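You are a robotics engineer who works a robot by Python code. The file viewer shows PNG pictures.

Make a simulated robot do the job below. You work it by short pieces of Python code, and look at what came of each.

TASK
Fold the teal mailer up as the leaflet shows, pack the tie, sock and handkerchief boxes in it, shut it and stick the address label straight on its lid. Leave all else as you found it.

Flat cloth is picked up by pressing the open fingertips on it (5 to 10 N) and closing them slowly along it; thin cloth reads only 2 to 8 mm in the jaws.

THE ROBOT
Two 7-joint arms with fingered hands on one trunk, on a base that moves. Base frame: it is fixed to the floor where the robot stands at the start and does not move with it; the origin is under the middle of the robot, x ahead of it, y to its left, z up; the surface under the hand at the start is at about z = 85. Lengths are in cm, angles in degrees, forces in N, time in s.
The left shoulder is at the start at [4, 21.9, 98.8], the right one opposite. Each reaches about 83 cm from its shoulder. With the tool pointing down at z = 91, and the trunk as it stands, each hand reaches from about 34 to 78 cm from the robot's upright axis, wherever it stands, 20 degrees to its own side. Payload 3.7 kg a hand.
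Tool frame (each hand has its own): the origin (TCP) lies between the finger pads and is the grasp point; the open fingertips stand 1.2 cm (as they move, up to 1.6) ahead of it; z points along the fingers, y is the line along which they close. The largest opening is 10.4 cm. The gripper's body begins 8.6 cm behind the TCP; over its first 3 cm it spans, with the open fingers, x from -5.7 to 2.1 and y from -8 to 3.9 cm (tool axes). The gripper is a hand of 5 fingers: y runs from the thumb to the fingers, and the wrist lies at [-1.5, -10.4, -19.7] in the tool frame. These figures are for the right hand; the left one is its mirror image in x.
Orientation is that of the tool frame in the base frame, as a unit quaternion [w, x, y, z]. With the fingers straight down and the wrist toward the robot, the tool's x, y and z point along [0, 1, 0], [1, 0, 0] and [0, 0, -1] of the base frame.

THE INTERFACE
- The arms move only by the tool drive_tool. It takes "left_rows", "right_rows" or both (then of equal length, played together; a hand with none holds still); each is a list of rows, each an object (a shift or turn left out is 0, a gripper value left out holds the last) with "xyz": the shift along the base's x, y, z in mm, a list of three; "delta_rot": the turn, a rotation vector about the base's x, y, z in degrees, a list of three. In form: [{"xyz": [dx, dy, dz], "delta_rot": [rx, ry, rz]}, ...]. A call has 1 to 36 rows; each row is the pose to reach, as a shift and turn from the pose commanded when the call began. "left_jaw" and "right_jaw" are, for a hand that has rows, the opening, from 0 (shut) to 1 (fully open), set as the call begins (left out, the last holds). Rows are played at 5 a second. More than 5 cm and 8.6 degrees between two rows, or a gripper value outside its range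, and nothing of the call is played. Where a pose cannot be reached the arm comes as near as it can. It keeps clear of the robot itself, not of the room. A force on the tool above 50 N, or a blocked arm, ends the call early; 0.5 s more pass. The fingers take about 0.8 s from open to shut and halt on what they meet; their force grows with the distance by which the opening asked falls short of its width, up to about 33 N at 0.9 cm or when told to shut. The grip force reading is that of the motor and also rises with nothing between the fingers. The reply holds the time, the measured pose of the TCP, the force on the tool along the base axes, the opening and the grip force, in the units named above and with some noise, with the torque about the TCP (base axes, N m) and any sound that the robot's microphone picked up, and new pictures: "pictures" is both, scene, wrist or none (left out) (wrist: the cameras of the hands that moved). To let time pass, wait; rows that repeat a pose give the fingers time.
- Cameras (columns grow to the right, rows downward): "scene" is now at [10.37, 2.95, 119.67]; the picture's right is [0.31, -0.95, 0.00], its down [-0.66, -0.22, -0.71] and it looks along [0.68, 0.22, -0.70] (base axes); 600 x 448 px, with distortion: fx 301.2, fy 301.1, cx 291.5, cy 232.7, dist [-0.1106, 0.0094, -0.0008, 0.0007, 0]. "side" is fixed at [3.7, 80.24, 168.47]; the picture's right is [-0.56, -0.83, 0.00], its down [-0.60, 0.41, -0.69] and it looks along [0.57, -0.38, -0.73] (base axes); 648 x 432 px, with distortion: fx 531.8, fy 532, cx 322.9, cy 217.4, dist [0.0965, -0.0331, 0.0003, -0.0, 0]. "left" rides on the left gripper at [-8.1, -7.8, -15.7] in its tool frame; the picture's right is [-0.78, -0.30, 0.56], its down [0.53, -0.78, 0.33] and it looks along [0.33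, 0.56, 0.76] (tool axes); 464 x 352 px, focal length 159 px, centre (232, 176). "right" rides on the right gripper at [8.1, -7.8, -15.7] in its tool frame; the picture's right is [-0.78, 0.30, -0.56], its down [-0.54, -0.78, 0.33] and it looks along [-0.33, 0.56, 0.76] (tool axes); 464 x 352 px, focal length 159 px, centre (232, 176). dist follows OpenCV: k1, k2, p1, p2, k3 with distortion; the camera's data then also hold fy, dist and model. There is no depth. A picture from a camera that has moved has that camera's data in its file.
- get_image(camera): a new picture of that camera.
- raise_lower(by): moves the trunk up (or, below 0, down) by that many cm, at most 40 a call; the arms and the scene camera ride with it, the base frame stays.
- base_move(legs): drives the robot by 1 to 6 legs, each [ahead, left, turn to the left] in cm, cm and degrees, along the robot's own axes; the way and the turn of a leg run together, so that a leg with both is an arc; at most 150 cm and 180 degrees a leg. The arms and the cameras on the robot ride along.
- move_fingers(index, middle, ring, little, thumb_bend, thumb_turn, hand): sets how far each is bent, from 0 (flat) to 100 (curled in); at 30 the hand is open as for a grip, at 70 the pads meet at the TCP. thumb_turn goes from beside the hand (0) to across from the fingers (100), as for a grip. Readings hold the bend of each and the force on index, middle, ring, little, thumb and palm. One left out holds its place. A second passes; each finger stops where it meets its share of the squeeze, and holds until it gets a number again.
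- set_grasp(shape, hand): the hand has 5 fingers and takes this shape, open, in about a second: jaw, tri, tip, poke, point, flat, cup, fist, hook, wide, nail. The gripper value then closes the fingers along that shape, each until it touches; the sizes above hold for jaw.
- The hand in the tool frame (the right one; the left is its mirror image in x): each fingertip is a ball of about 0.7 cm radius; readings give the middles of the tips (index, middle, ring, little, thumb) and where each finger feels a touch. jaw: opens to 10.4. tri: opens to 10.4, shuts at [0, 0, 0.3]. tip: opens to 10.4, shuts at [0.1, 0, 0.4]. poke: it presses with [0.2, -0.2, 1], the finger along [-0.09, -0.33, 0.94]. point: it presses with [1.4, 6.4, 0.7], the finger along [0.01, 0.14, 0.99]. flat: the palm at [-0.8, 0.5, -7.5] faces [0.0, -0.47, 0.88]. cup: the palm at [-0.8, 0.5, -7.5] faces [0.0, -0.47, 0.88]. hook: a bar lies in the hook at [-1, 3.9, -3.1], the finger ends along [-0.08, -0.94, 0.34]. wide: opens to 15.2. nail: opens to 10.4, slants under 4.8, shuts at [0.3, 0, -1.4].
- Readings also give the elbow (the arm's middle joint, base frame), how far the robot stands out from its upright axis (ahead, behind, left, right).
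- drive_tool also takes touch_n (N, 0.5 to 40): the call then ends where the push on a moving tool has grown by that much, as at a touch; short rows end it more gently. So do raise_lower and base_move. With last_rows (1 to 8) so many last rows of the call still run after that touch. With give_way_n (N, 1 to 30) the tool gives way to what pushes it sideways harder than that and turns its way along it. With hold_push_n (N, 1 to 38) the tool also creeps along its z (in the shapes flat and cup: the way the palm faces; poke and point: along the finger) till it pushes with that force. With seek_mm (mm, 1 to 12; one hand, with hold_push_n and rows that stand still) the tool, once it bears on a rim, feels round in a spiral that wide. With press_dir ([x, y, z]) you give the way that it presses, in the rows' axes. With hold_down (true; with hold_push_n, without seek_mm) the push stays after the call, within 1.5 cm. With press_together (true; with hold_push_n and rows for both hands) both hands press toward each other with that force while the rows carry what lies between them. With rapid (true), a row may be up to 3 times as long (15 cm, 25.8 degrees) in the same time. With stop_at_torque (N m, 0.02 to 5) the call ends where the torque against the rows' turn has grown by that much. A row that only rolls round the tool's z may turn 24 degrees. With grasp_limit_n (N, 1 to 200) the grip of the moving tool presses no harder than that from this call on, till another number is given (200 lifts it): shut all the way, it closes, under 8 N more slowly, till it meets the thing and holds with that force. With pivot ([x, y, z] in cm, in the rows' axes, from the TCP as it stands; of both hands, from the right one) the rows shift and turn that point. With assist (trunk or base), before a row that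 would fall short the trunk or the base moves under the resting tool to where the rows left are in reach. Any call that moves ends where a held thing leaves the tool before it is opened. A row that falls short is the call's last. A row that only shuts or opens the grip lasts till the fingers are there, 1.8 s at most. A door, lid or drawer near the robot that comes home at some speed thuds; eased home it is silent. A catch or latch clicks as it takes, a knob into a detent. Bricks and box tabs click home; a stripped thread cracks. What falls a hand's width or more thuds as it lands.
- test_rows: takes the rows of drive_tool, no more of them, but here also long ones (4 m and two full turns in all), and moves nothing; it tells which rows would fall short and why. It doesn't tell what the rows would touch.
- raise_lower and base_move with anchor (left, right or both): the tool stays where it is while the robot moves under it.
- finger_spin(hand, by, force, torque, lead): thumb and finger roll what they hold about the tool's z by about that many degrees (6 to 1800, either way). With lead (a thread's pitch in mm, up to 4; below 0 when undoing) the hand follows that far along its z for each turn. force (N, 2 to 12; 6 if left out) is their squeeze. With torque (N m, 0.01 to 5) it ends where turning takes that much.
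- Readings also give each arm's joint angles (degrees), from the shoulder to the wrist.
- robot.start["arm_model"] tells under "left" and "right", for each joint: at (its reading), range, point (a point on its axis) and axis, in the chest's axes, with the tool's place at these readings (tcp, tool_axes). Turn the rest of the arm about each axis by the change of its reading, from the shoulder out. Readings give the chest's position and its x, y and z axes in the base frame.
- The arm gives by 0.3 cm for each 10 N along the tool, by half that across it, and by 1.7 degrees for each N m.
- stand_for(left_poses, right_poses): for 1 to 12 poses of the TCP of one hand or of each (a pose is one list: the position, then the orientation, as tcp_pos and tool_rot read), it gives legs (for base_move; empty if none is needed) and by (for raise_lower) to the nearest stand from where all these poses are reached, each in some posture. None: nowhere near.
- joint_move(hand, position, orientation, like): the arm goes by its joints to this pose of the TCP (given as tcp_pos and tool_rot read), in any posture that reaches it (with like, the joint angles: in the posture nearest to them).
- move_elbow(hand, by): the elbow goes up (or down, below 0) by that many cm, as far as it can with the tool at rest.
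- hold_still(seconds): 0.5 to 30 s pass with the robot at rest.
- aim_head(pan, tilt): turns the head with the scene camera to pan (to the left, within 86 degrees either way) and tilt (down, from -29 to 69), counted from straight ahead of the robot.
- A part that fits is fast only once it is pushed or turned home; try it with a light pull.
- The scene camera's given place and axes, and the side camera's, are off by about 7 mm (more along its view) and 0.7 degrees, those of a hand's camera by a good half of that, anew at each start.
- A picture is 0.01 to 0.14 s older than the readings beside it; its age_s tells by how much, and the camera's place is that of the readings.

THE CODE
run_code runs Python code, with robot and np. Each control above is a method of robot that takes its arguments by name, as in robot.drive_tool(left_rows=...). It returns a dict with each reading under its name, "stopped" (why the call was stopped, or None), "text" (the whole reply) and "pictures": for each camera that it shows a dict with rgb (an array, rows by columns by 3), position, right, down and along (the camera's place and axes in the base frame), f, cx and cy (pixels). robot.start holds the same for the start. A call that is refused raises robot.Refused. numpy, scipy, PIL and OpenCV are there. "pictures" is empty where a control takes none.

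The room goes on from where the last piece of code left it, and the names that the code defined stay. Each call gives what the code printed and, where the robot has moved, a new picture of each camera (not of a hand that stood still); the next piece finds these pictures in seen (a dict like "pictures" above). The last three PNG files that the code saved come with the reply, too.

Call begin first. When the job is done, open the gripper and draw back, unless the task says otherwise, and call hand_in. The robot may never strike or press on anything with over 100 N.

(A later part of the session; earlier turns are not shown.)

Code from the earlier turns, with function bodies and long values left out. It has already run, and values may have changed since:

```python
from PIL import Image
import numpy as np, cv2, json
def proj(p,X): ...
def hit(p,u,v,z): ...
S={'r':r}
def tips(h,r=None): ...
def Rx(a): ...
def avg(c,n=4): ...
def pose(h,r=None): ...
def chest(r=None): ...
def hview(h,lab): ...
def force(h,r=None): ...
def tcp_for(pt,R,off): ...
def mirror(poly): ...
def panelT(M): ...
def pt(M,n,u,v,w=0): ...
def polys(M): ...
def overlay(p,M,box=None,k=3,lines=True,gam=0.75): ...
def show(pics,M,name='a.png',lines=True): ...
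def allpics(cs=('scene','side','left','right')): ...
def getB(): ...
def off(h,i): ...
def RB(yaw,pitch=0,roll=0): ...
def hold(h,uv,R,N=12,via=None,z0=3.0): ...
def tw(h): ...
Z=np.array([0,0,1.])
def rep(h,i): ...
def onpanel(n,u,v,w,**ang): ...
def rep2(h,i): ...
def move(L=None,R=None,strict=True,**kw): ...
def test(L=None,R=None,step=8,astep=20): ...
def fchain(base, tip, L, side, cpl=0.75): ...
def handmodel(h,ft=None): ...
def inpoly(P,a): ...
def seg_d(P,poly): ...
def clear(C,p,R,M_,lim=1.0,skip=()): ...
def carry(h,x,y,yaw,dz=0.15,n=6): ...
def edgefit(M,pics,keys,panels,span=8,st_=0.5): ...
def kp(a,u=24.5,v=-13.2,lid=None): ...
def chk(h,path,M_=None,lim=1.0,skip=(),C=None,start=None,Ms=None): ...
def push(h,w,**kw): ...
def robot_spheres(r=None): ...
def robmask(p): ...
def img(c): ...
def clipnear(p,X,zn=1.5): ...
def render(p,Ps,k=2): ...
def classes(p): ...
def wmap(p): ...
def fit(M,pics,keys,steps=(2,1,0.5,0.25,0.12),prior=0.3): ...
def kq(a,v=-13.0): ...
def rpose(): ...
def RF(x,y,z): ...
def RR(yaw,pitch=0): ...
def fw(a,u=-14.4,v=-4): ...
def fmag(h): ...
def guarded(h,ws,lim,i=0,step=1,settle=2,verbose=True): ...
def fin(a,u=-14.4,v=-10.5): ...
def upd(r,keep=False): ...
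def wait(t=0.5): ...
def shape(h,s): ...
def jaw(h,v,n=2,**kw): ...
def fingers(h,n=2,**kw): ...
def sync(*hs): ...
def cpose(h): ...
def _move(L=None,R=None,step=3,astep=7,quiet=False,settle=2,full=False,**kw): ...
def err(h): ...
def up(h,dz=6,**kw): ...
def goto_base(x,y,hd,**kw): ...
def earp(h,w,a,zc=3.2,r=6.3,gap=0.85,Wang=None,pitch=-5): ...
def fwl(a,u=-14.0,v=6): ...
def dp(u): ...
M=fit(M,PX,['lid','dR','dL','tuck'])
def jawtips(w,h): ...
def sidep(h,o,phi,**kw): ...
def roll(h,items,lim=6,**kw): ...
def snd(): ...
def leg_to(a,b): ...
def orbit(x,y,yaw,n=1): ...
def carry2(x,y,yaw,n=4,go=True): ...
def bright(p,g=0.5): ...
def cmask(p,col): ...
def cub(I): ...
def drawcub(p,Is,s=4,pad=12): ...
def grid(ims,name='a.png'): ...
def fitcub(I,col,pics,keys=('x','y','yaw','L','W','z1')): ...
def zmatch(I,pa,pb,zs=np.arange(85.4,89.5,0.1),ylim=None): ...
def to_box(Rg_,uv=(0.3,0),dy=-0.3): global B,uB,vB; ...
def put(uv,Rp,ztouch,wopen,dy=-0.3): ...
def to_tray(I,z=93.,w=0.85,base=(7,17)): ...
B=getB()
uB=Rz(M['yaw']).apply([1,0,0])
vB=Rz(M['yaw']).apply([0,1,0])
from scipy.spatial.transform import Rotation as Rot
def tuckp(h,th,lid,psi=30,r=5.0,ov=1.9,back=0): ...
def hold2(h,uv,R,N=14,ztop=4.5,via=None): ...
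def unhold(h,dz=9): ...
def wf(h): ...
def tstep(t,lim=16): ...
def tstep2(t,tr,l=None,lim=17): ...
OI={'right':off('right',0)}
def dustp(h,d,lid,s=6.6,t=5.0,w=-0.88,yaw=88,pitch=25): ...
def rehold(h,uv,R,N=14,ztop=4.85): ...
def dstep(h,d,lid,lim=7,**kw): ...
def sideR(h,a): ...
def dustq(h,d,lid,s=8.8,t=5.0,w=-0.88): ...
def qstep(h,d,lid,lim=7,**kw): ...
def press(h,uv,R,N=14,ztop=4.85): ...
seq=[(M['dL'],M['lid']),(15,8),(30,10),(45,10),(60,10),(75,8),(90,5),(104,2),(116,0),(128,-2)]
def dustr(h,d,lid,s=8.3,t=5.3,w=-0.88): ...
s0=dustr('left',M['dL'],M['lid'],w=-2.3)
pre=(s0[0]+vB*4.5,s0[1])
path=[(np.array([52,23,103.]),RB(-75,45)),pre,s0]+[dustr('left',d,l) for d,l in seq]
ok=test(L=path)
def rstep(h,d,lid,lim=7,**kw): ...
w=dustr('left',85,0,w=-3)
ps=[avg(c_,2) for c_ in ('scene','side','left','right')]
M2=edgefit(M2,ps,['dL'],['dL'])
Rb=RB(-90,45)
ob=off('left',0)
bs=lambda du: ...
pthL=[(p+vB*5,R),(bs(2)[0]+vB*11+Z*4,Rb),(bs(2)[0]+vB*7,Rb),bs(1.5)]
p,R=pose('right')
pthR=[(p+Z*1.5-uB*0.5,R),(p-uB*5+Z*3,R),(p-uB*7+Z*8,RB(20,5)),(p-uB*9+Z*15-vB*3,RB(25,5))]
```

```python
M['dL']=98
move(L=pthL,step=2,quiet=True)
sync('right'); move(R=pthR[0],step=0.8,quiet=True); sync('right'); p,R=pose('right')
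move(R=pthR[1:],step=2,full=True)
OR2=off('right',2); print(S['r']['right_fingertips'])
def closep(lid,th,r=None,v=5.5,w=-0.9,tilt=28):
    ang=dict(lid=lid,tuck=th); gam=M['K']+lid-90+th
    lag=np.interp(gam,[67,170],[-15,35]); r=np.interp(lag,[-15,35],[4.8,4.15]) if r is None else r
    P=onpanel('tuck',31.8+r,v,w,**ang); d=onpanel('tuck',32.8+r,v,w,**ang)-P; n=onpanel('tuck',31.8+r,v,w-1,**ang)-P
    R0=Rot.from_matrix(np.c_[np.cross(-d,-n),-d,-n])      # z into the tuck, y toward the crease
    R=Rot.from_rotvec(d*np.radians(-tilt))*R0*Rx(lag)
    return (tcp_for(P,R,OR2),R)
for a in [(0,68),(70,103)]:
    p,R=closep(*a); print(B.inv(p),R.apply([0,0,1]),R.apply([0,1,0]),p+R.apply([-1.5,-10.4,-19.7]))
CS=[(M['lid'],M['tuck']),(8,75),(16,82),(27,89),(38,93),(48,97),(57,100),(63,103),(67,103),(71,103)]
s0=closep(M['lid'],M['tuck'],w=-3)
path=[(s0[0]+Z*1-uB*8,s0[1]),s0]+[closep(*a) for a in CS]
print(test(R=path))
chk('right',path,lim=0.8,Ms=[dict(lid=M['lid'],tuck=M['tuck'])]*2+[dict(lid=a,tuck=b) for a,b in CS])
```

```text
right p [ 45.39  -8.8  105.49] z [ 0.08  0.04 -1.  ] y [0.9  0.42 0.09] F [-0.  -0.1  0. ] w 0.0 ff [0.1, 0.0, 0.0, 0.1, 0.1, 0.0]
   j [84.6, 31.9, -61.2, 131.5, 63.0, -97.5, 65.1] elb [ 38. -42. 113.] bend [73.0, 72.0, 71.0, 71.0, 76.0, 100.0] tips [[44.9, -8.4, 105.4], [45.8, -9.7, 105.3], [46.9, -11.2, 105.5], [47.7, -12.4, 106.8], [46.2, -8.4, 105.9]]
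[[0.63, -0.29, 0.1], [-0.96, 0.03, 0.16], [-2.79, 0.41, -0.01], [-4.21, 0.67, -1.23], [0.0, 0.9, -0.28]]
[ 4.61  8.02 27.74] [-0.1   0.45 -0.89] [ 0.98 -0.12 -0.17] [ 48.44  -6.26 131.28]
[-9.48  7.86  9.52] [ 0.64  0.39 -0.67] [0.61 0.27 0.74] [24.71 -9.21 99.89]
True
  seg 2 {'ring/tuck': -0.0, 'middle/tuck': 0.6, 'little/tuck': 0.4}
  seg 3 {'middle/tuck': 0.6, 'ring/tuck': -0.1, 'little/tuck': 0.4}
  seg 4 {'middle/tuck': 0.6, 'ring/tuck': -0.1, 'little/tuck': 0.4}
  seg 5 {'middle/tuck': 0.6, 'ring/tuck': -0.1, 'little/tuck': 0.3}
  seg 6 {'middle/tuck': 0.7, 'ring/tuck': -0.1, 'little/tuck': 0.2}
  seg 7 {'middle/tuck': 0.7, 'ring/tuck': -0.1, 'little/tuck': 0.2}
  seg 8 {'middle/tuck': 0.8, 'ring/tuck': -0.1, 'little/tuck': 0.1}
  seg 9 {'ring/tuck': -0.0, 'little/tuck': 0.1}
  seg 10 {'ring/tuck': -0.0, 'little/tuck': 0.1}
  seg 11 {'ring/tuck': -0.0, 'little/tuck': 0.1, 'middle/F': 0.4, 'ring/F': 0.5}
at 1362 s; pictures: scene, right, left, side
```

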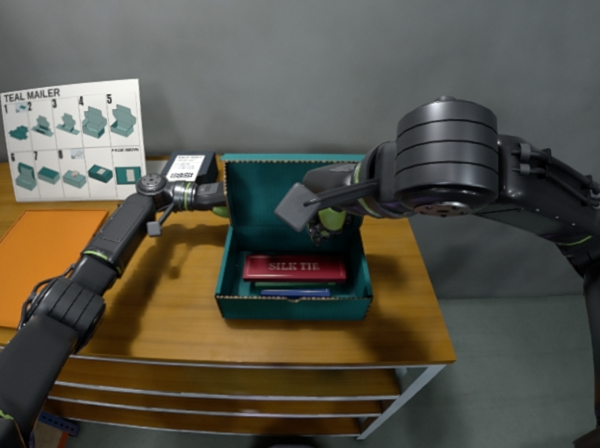

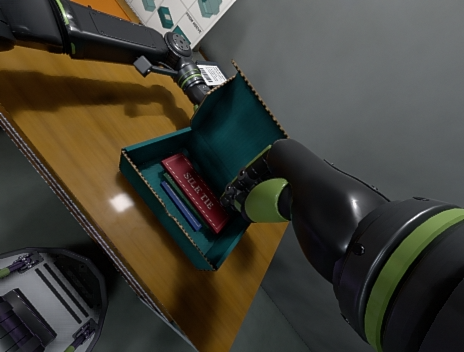

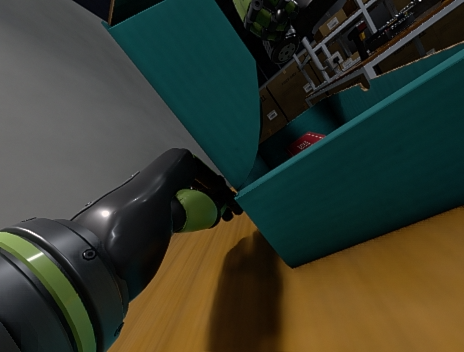

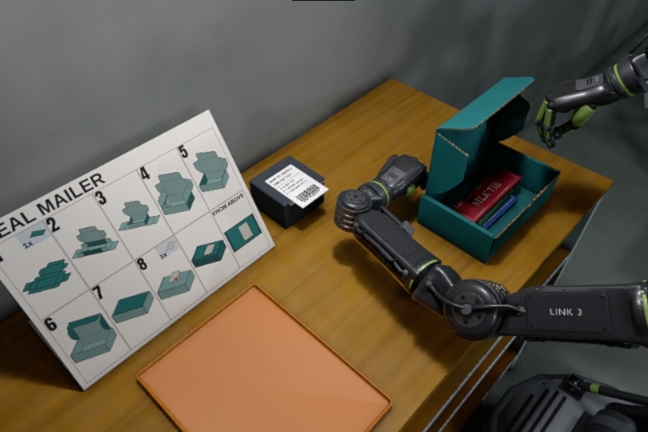

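```python
TL=22
s0=closep(M['lid'],M['tuck'],w=-3,tilt=TL)
move(R=[(s0[0]+Z*1-uB*8,s0[1]),s0],step=2.5,full=True); OR2=off('right',2)
def cstep(lid,th,lim=9,**kw):
    w=closep(lid,th,tilt=TL,**kw); tgt=w[0]+w[1].apply(OR2)
    push('right',w,step=0.6,astep=4,settle=2); e=B.R.inv().apply(tgt-tips('right')[2])
    print((lid,th),'err',e.round(2),end=' '); rep2('right',2); M.update(lid=lid,tuck=th)
    return wf('right')<lim
for a in CS[:4]:
    if not cstep(*a): break
move(L=bs(-0.3),step=0.25,touch_n=1.0,settle=0,quiet=True); sync('left'); print('backstop',S['r']['stopped'] and 'touch',B.inv(tips('left')[0]),force('left').round(1))
ps=allpics(); M2=fit(M,ps,['x','y','yaw','lid','tuck']); show(ps,M2,'a.png',lines=True)
```

```text
right p [ 58.26   2.98 114.45] z [-0.13  0.36 -0.93] y [ 0.98 -0.09 -0.17] F [0.4 0.4 0.3] w 0.0 ff [0.0, 0.0, 0.0, 0.0, 0.0, 0.0]
   j [103.8, 8.9, -71.0, 78.8, 76.0, -90.0, 83.0] elb [ 41. -30. 123.] bend [73.0, 72.0, 71.0, 71.0, 76.0, 100.0] tips [[58.0, 3.7, 114.7], [58.1, 2.1, 114.0], [58.3, 0.3, 113.4], [58.5, -1.4, 114.0], [59.2, 2.8, 114.6]]
(-1.0, 67.92000000000002) err [-0.19 -0.03  0.12] [ 5.02  5.53 26.42] F [ 0.3  0.2 -0.1] [0.0, 0.0, 0.1, 0.0, 0.0, 0.0] None []
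(8, 75) err [ 0.05 -0.11  0.01] [ 1.77  5.61 25.19] F [ 0.1 -0.2  1.6] [0.1, 0.0, 1.1, 0.0, 0.0, 0.1] None []
(16, 82) err [-0.1  -0.03 -0.08] [-0.39  5.53 23.64] F [-0.7  0.4  2.4] [0.1, 0.1, 2.7, 0.0, 0.0, 0.1] None []
(27, 89) err [ 0.13 -0.08  0.03] [-3.22  5.58 21.05] F [-1.2 -0.5  3.8] [0.0, 0.0, 3.7, 0.1, 0.0, 0.1] None []
backstop None [8.93 7.93 5.16] [-0.2 -0.1 -0.2]
{'x': 52.3, 'y': -5.2, 'yaw': 0.4, 'lid': 31.0, 'tuck': 84.5}
at 1374 s; pictures: scene, right, left, side, a.png
```

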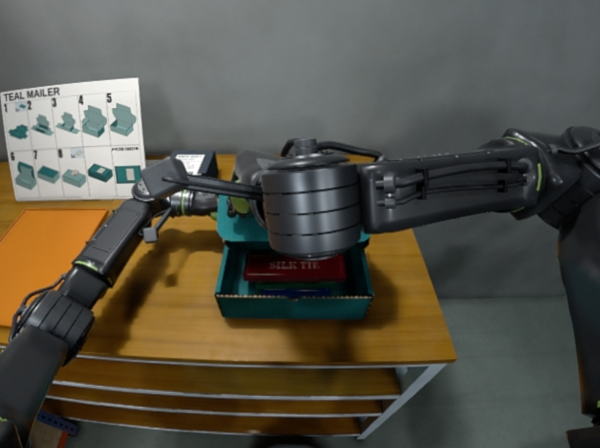

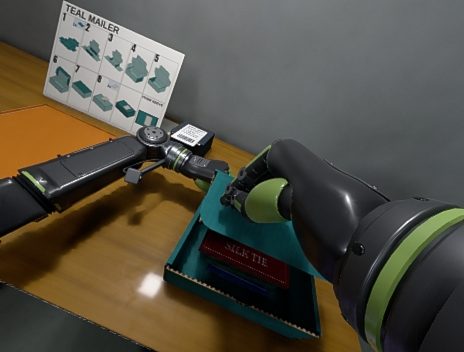

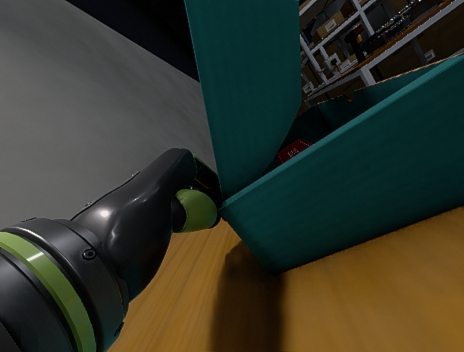

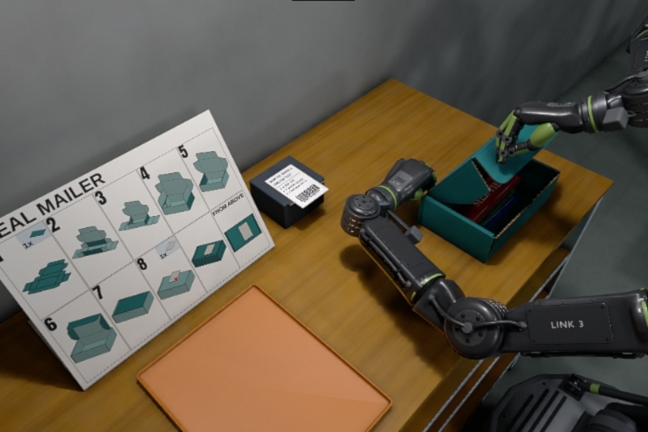

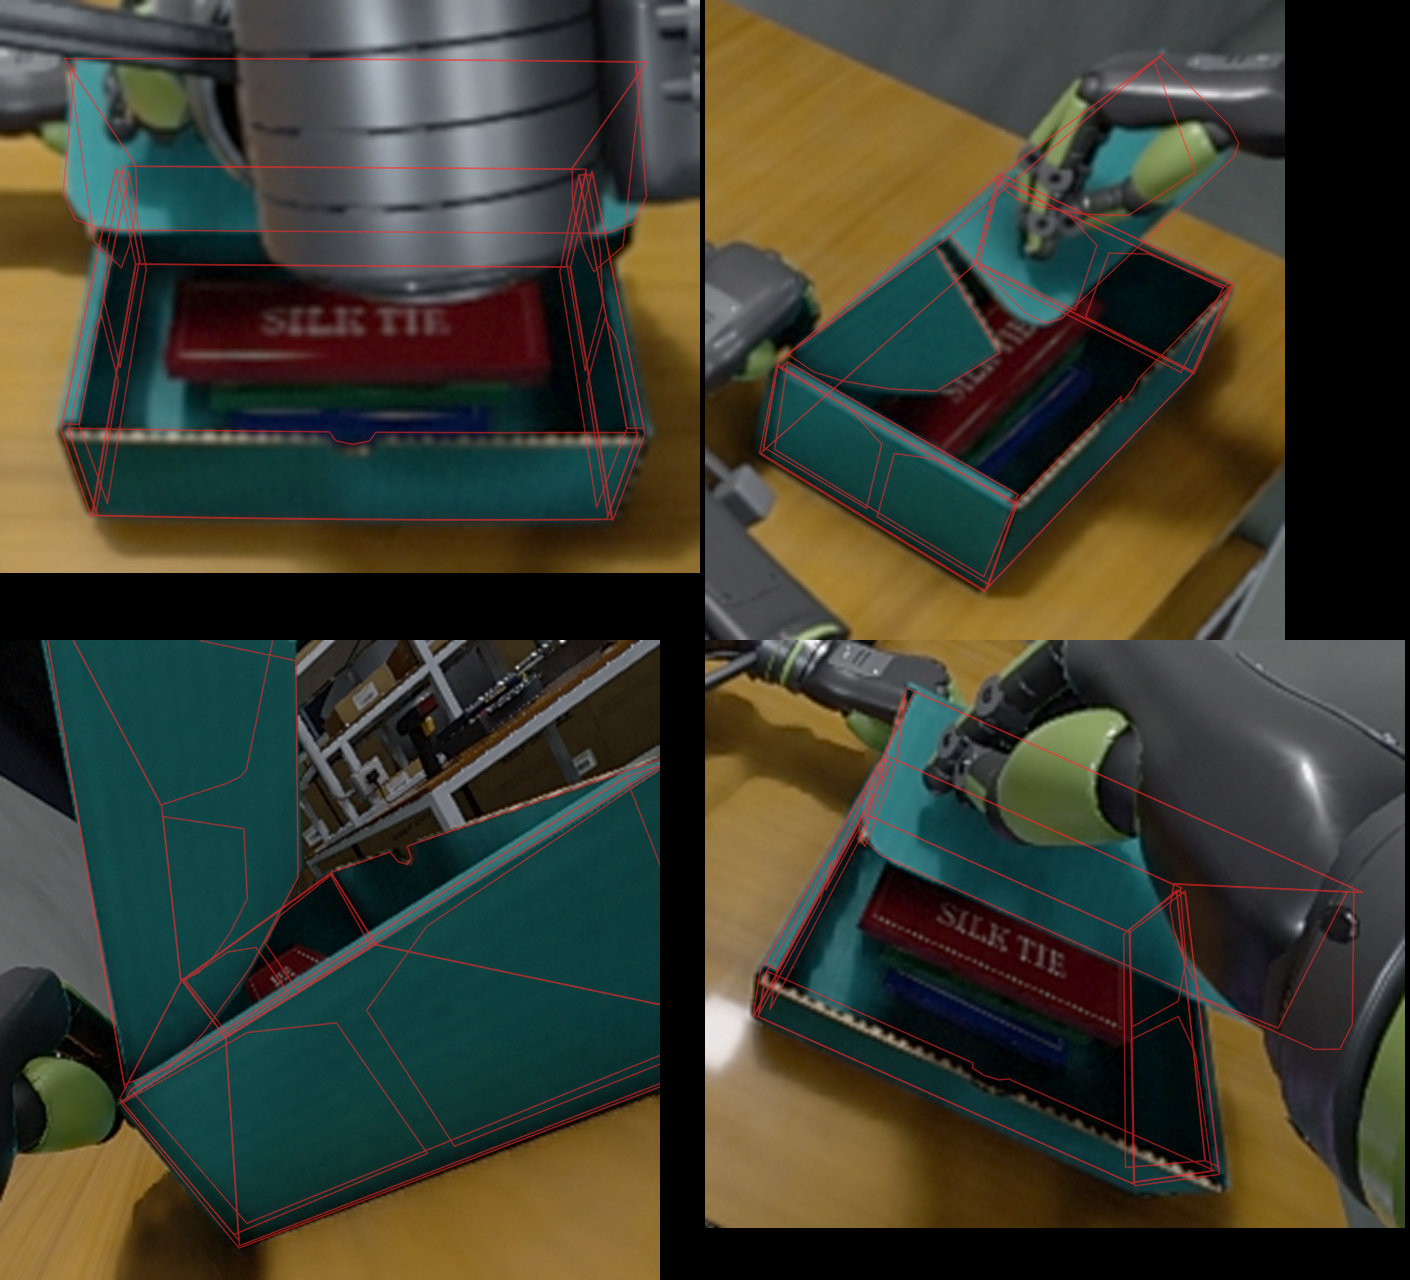

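```python
M.update(M2); B=getB()
def intuck(Mx):
    T=panelT(Mx)['tuck']; return ((tips('right')[2]-T[1])@T[0]-[31.8,0,0]).round(2)
print(intuck(M))
for a in [(38,92),(46,96),(52,99)]:
    if not cstep(*a): break
    print('   left F',force('left').round(1))
ps=allpics(); M2=fit(M,ps,['x','y','yaw','lid','tuck']); show(ps,M2,'a.png',lines=True); print(intuck(M2), B.inv(onpanel('tuck',39,0,-0.15,lid=M2['lid'],tuck=M2['tuck'])))
```

```text
[ 3.48  5.51 -0.9 ]
(38, 92) err [ 0.52 -0.14  0.18] [-5.73  5.64 18.33] F [-1.4 -0.3  3.3] [0.1, 0.0, 3.1, 0.0, 0.0, 0.0] None []
   left F [-0.1  0.1 -0.3]
(46, 96) err [ 0.38 -0.11  0.08] [-6.69  5.61 16.26] F [-2.3  0.2  3.3] [0.0, 0.0, 3.7, 0.1, 0.0, 0.0] None []
   left F [ 0.4 -0.4  0.2]
(52, 99) err [ 0.38 -0.04  0.23] [-7.29  5.54 14.43] F [-3.1  0.6  3. ] [0.1, 0.0, 4.1, 0.0, 0.0, 0.1] None []
   left F [0.8 0.2 0.1]
{'x': 52.1, 'y': -5.3, 'yaw': -0.8, 'lid': 52.5, 'tuck': 101.0}
[ 4.44  5.49 -1.21] [-7.53  0.   11.49]
at 1380 s; pictures: scene, right, side, a.png
```

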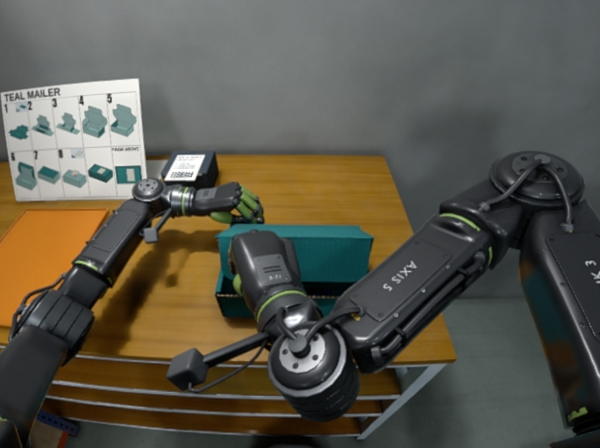

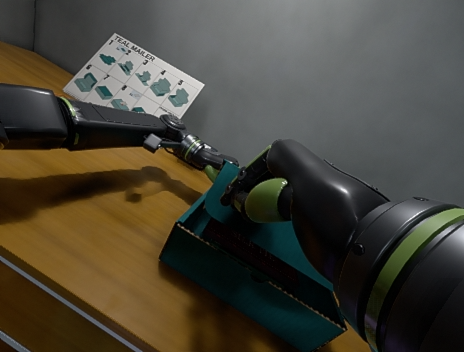

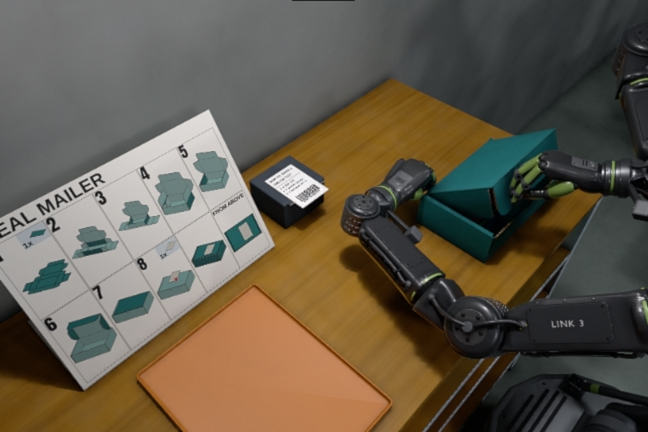

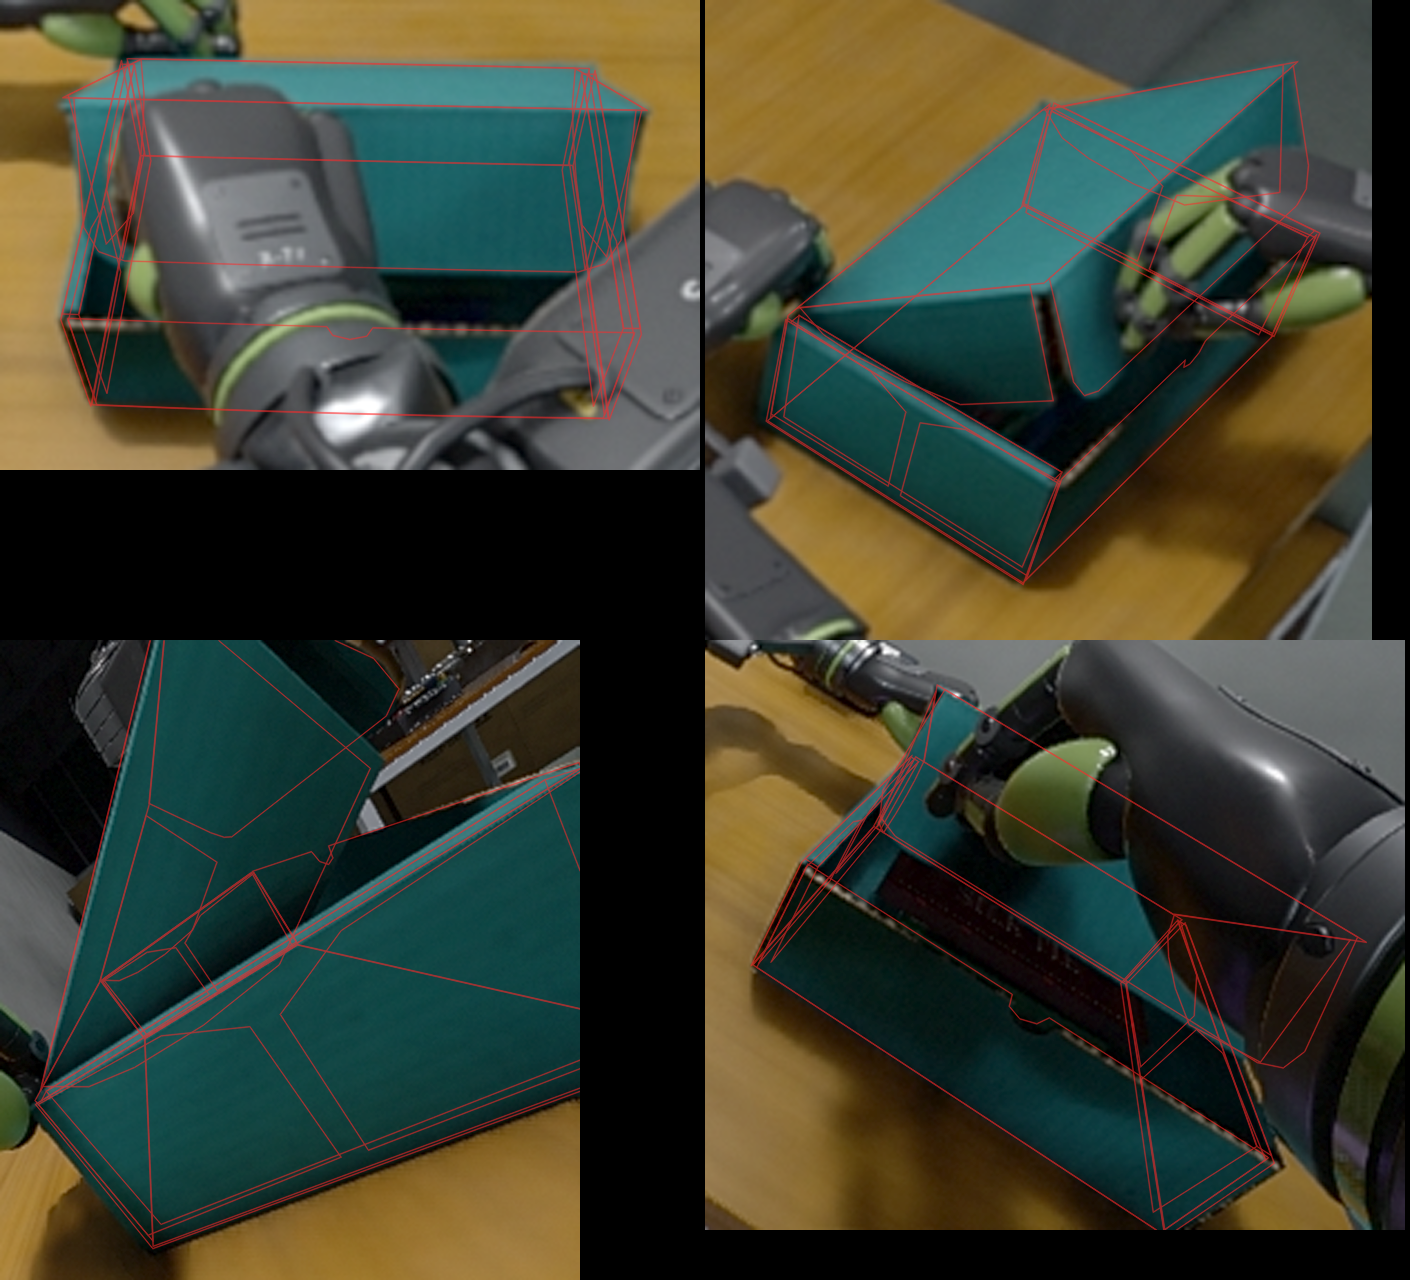

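```python
for a in [(57,101.5),(61,103)]:
    if not cstep(*a): break
    print('   left F',force('left').round(1))
ps=[avg(c_,3) for c_ in ('scene','side','left','right')]; M2=fit(M,ps,['lid','tuck']); print(intuck(M2), B.inv(onpanel('tuck',39,0,-0.15,lid=M2['lid'],tuck=M2['tuck'])))
def zoom(p,P,half,out=690,g=0.7):
    u,v=proj(p,np.array([P]))[0]; a=Image.fromarray(bright(p,g)).crop((int(u-half),int(v-half*0.85),int(u+half),int(v+half*0.85))); return np.array(a.resize((out,int(out*0.85)),Image.BICUBIC))
grid([zoom(ps[1],B(-8,10,8.5),32),zoom(ps[3],B(-8,8,8.5),55),zoom(ps[2],B(-8,8,8.5),70),zoom(ps[0],B(-8,-6,8.5),50)])
```

```text
(57, 101.5) err [ 0.38 -0.03  0.2 ] [-7.64  5.53 13.05] F [-2.9  0.7  2.3] [0.1, 0.0, 3.8, 0.0, 0.0, 0.0] None []
   left F [2.1 0.3 0.8]
(61, 103) err [0.53 0.07 0.23] [-8.01  5.43 11.89] F [-2.8  1.1  1.9] [0.0, 0.0, 3.0, 0.0, 0.1, 0.0] None []
   left F [ 2.  -0.1  0.2]
{'lid': 59.0, 'tuck': 106.5}
[ 5.07  5.43 -1.6 ] [-7.18 -0.    9.44]
at 1382 s; pictures: scene, right, side, a.png
```

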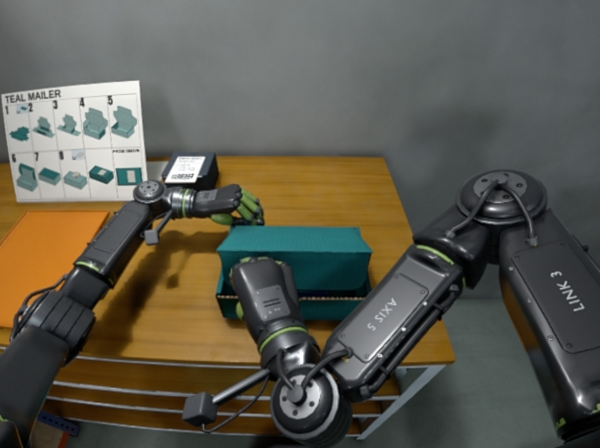

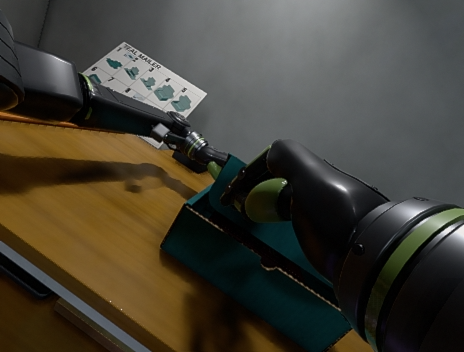

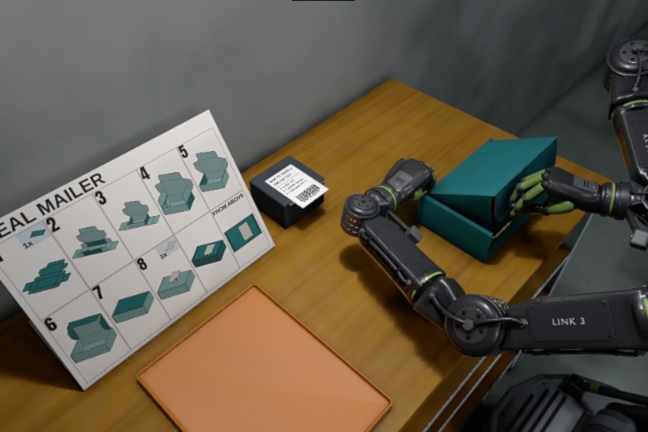

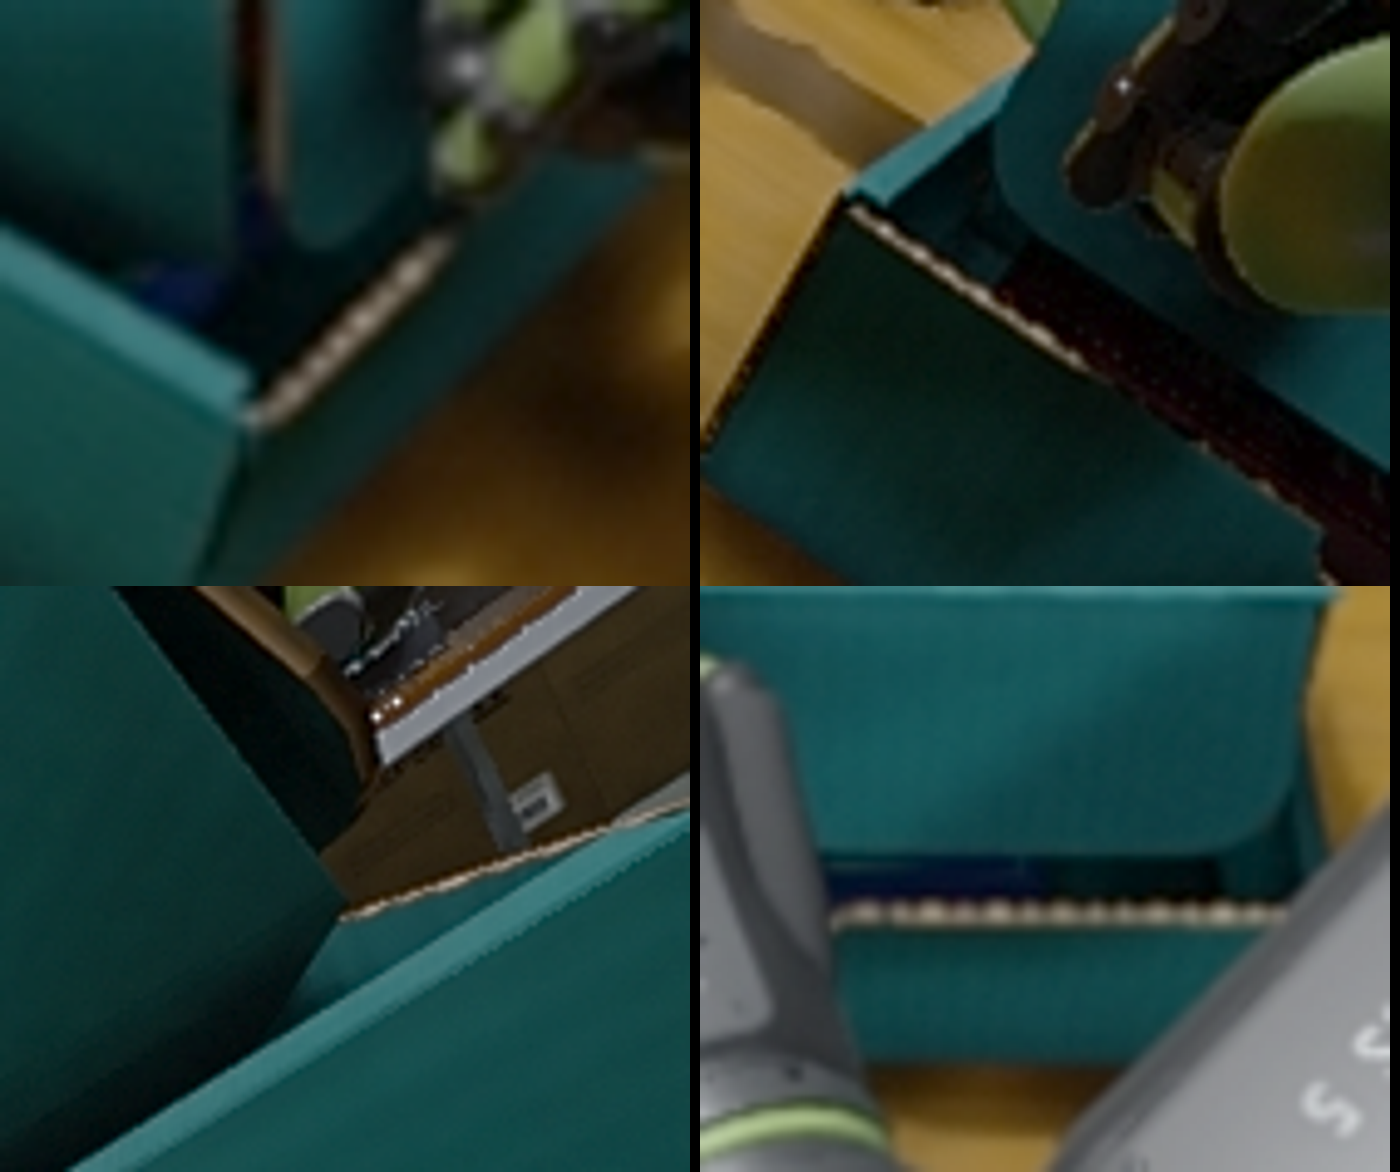

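```python
def unz(p,P,half,x,y,out=690):
    u,v=proj(p,np.array([P]))[0]; s=out/(2*half); return int(u-half)+x/s-0.5,int(v-half*0.85)+y/s-0.5
def uzline(p,uv):
    a=B.inv(p['position']); b=B.inv(hit(p,uv[0],uv[1],93)); d=(b-a)[[0,2]]; return a[[0,2]],d/np.linalg.norm(d)
def inter(ls):
    A=np.zeros((2,2));b=np.zeros(2)
    for a,d in ls: N=np.eye(2)-np.outer(d,d); A+=N;b+=N@a
    return np.linalg.solve(A,b)
Ps=(ps[0],B(-8,-6,8.5),50); Pr=(ps[3],B(-8,8,8.5),55); Pd=(ps[1],B(-8,10,8.5),32)
tk=[uzline(ps[0],unz(*Ps,350,270)),uzline(ps[3],unz(*Pr,450,318)),uzline(ps[1],unz(*Pd,365,228))]
wl=[uzline(ps[0],unz(*Ps,350,329)),uzline(ps[3],unz(*Pr,270,285)),uzline(ps[1],unz(*Pd,365,318))]
print('dirs',[d.round(2) for a,d in tk])
print('scene+right',inter(tk[:2]),inter(wl[:2]))
print('side+right',inter(tk[1:]),inter(wl[1:]))
```

```text
dirs [array([ 0.55, -0.84]), array([ 0.89, -0.45]), array([ 0.3 , -0.96])]
scene+right [-7.5   9.08] [-8.39  7.92]
side+right [-7.39  9.02] [-8.13  7.77]
at 1382 s; pictures: none, as the robot has not moved
```

```python
for a in [(64,102.5),(67,102),(70.5,101.5)]:
    if not cstep(*a,lim=7): break
    print('   left F',force('left').round(1))
ps=[avg(c_,3) for c_ in ('scene','side','left','right')]; M2=fit(M,ps,['lid','tuck']); print(intuck(M2), B.inv(onpanel('tuck',39,0,-0.15,lid=M2['lid'],tuck=M2['tuck'])))
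grid([zoom(ps[1],B(-8,10,8.5),32),zoom(ps[3],B(-8,8,8.5),55),zoom(ps[2],B(-8,8,8.5),70),zoom(ps[0],B(-8,-6,8.5),50)])
```

```text
(64, 102.5) err [ 0.26 -0.01  0.17] [-7.97  5.51 11.15] F [-2.4 -0.2  1.8] [0.1, 0.0, 3.0, 0.1, 0.0, 0.1] None []
   left F [2.2 0.3 0. ]
(67, 102) err [ 0.23 -0.22  0.09] [-8.13  5.72 10.42] F [-1.9 -0.1  1. ] [0.0, 0.0, 2.1, 0.0, 0.1, 0.0] None []
   left F [ 1.9  0.6 -0.4]
(70.5, 101.5) err [ 0.39 -0.01  0.24] [-8.44  5.51  9.3 ] F [-1.7  0.1  1.4] [0.0, 0.0, 2.2, 0.0, 0.1, 0.0] None []
   left F [ 2.1  0.3 -0.2]
{'lid': 61.0, 'tuck': 106.5}
[ 7.1   5.51 -1.43] [-7.22 -0.    8.91]
at 1385 s; pictures: scene, right, side, a.png
```

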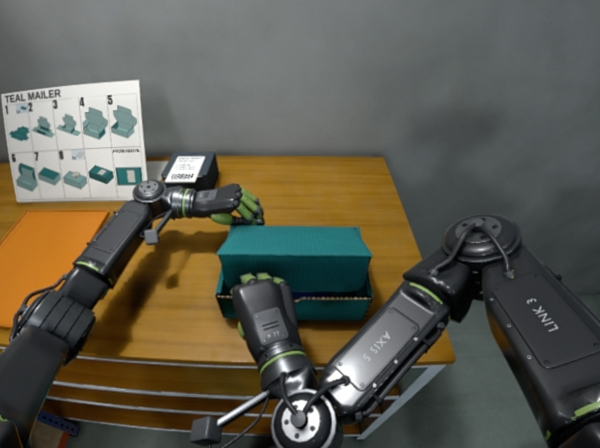

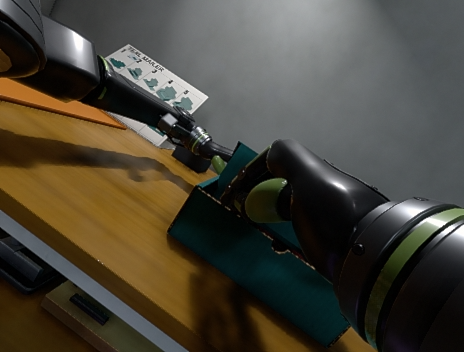

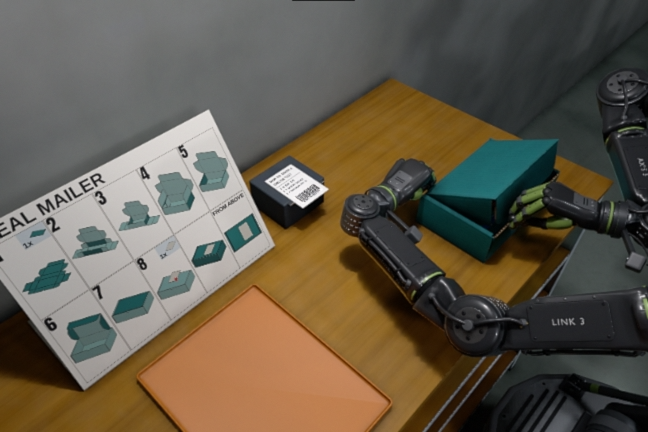

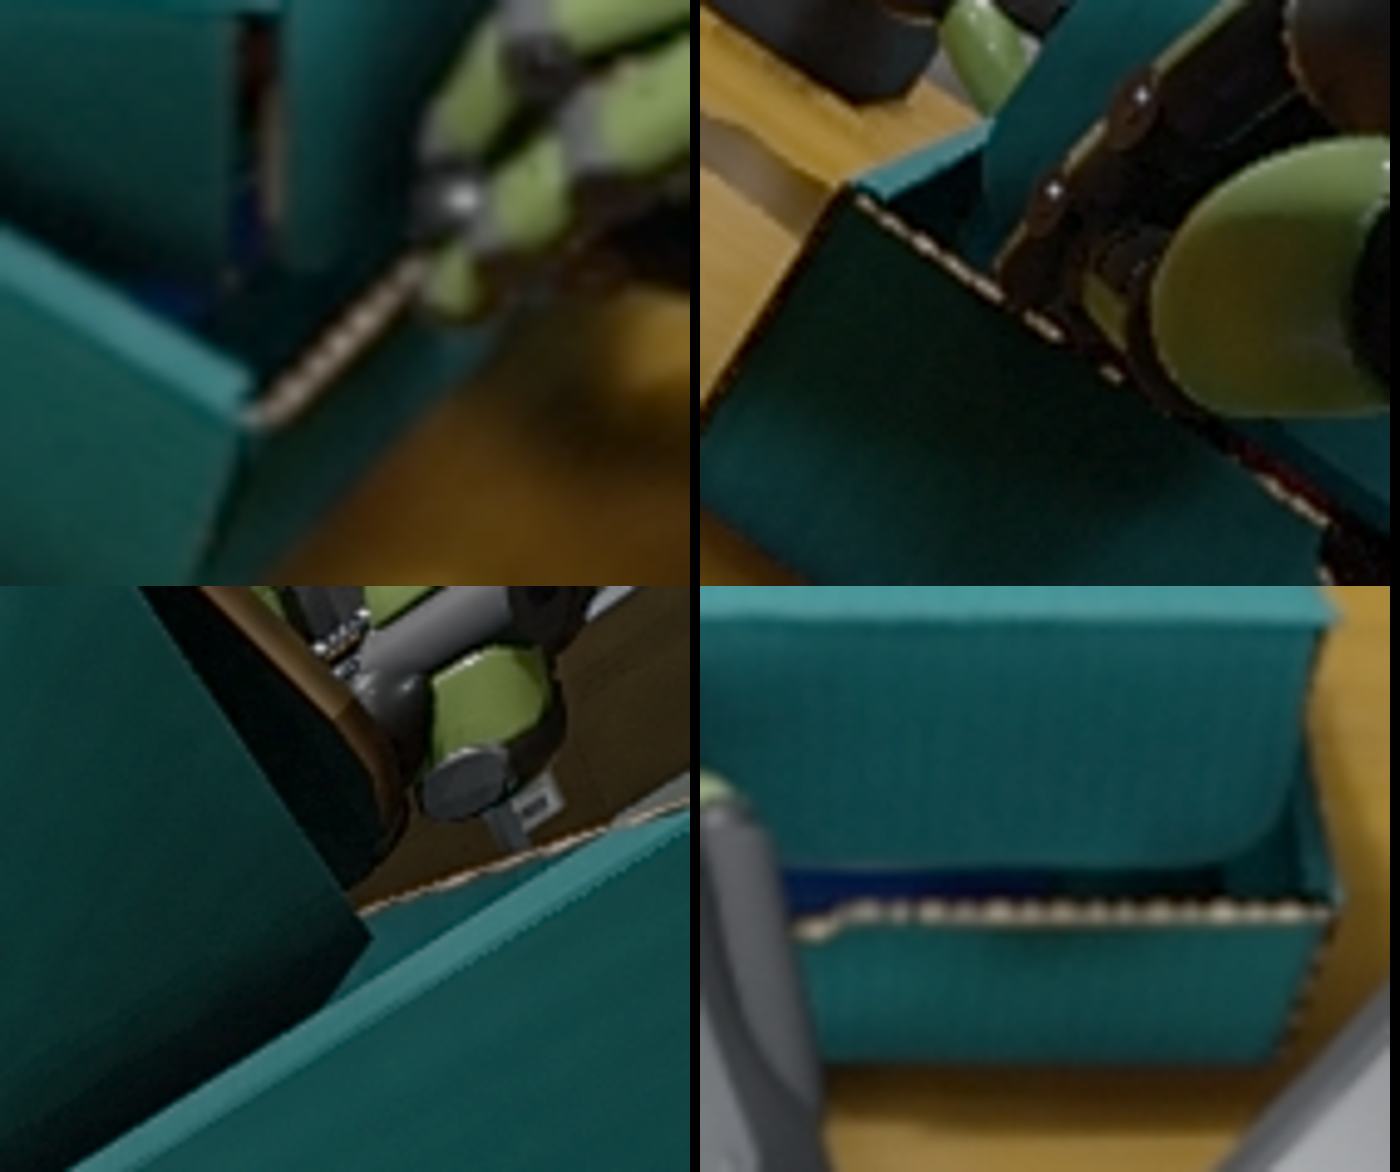

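```python
p,R=cpose('right')
move(R=[(p-uB*1.2+Z*0.8,R),(p-uB*3.0+Z*3,R),(p-uB*5+Z*7,R),(p-uB*6+Z*13,R)],step=0.7,full=True)
ps=[avg(c_,2) for c_ in ('scene','side','left','right')]; M2=fit({**M,'lid':33,'tuck':72},ps,['lid','tuck']); M2=fit(M2,ps,['x','y','yaw','lid','tuck']); show(ps,M2,'a.png',lines=True)
```

```text
> right hand out of reach, approached as far as the arm can: row 11 (row 11: the arm would meet the robot's body; short by 0.8 cm and 0.0 degrees)
right p [39.32  2.88 98.29] z [ 0.66  0.31 -0.69] y [0.66 0.22 0.72] F [-0.7 -0.6 -0.2] w 0.0 ff [0.1, 0.0, 0.0, 0.1, 0.0, 0.1]
   j [64.3, 7.8, -103.4, 140.1, -25.7, -111.4, 86.1] elb [ 39. -30. 100.] bend [73.0, 72.0, 71.0, 71.0, 76.0, 100.0] tips [[38.9, 3.5, 98.1], [39.8, 2.1, 98.1], [40.6, 0.5, 98.4], [40.5, -1.2, 99.4], [39.7, 3.0, 99.1]]
  > right hand out of reach, approached as far as the arm can: row 11 (row 11: the arm would meet the robot's body; short by 0.8 cm and 0.0 degrees)
left p [61.8   2.46 90.64] z [ 0.   -0.71 -0.71] y [ 0.   -0.71  0.71] F [0.7 0.6 0.1] w 0.0 ff [0.0, 0.0, 0.0, 0.1, 0.1, 0.1]
   j [51.7, 24.3, -38.6, 54.3, 124.9, -77.4, -86.2] elb [34. 29. 98.] bend [73.0, 74.0, 71.0, 71.0, 78.0, 100.0] tips [[61.2, 2.8, 90.2], [62.8, 2.8, 90.3], [64.5, 2.3, 90.9], [66.0, 2.9, 91.9], [61.7, 1.7, 92.6]]
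right p [39.32  2.88 98.29] z [ 0.66  0.31 -0.69] y [0.66 0.22 0.72] F [-0.7 -0.6 -0.2] w 0.0 ff [0.1, 0.0, 0.0, 0.1, 0.0, 0.1]
   j [64.3, 7.8, -103.4, 140.1, -25.7, -111.4, 86.1] elb [ 39. -30. 100.] bend [73.0, 72.0, 71.0, 71.0, 76.0, 100.0] tips [[38.9, 3.5, 98.1], [39.8, 2.1, 98.1], [40.6, 0.5, 98.4], [40.5, -1.2, 99.4], [39.7, 3.0, 99.1]]
Traceback (most recent call last):
  File "code151", line 2, in <module>
    move(R=[(p-uB*1.2+Z*0.8,R),(p-uB*3.0+Z*3,R),(p-uB*5+Z*7,R),(p-uB*6+Z*13,R)],step=0.7,full=True)
    ~~~~^^^^^^^^^^^^^^^^^^^^^^^^^^^^^^^^^^^^^^^^^^^^^^^^^^^^^^^^^^^^^^^^^^^^^^^^^^^^^^^^^^^^^^^^^^^
  File "code30", line 6, in move
    st(r,full=True); raise Exception('move fell short or stopped')
                     ^^^^^^^^^^^^^^^^^^^^^^^^^^^^^^^^^^^^^^^^^^^^^
Exception: move fell short or stopped
at 1387 s; pictures: scene, right, side
```

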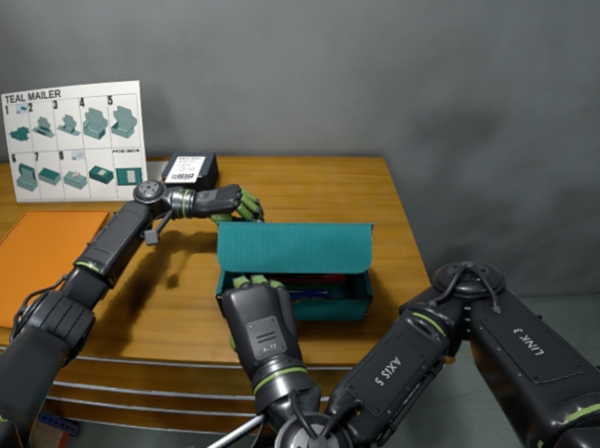

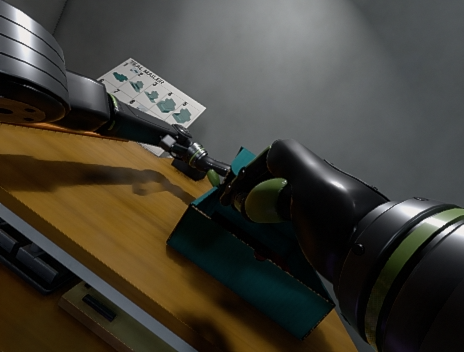

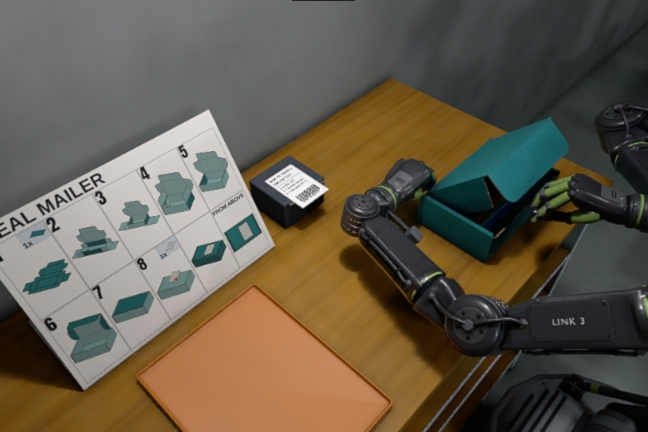

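```python
sync('right')
ps=[avg(c_,2) for c_ in ('scene','side','left','right')]; M2=fit({**M,'lid':36,'tuck':72},ps,['lid','tuck']); M2=fit(M2,ps[:2],['x','y','yaw','lid','tuck']); show(ps,M2,'a.png',lines=True); M.update(M2); B=getB()
def lidp(lid,s=13.5,v=3.0,w=-0.9,R=None,i=1):
    R=RB(20,-8) if R is None else R
    return (tcp_for(onpanel('lid',16+s,v,w,lid=lid),R,off('right',i)),R)
a0=lidp(M['lid'],w=-3)
path=[(np.array([40,-1,106.]),RB(30,15)),(np.array([44,-2,112.]),RB(20,-8)),(a0[0]+Z*2,a0[1]),a0]+[lidp(l) for l in (45,60,72,82)]
print(test(R=path))
chk('right',path,lim=1.0,Ms=[dict(lid=M['lid'])]*4+[dict(lid=l) for l in (45,60,72,82)])
for l in (50,58,66,74,80,84): 
    print(l,B.inv(onpanel('tuck',39,0,0.15,lid=l)).round(1),B.inv(onpanel('tuck',31.8,0,0.15,lid=l)).round(1))
```

```text
{'lid': 44.5, 'tuck': 79.0}
{'x': 52.4, 'y': -5.3, 'yaw': -0.3, 'lid': 44.5, 'tuck': 79.0}
right hand would fall short: row 1, 2 (row 1: joint 4 at its end (1 is at the shoulder); short by 2.2 cm and 8.0 degrees; another posture of the arm reaches the last pose; with assist the robot looks for a place from which the rows are in reach)
right fingertips at the last pose, as now bent (base frame): [[45.9, 9.2, 96.0], [47.0, 7.9, 95.9], [48.3, 6.7, 96.0], [49.5, 5.5, 97.1], [47.3, 9.2, 96.2]]
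False
  seg 4 {'index/lid': -0.5, 'middle/lid': -0.0, 'index/tuck': 0.7, 'ring/lid': 0.7, 'thumb/lid': 0.6, 'thumb/tuck': 0.7}
  seg 5 {'index/lid': -0.5, 'middle/lid': -0.0, 'ring/lid': 0.5, 'thumb/lid': 0.5, 'index/tuck': 0.7, 'thumb/tuck': 0.9}
  seg 6 {'index/lid': -0.3, 'middle/lid': -0.0, 'ring/lid': 0.4, 'thumb/lid': 0.5, 'index/tuck': 0.7}
  seg 7 {'index/lid': -0.1, 'middle/lid': -0.0, 'ring/lid': 0.2, 'thumb/lid': 0.4, 'index/tuck': 0.7}
50 [-9.2  0.  13.8] [-3.5  0.  18.2]
58 [-9.9 -0.  11.3] [-4.9 -0.  16.5]
66 [-10.1   0.    8.7] [-5.9  0.  14.6]
74 [-10.1  -0.    6.2] [-6.7 -0.  12.5]
80 [-9.8  0.   4.3] [-7.1  0.  10.9]
84 [-9.5  0.   3. ] [-7.3  0.   9.8]
at 1388 s; pictures: scene, side, a.png
```

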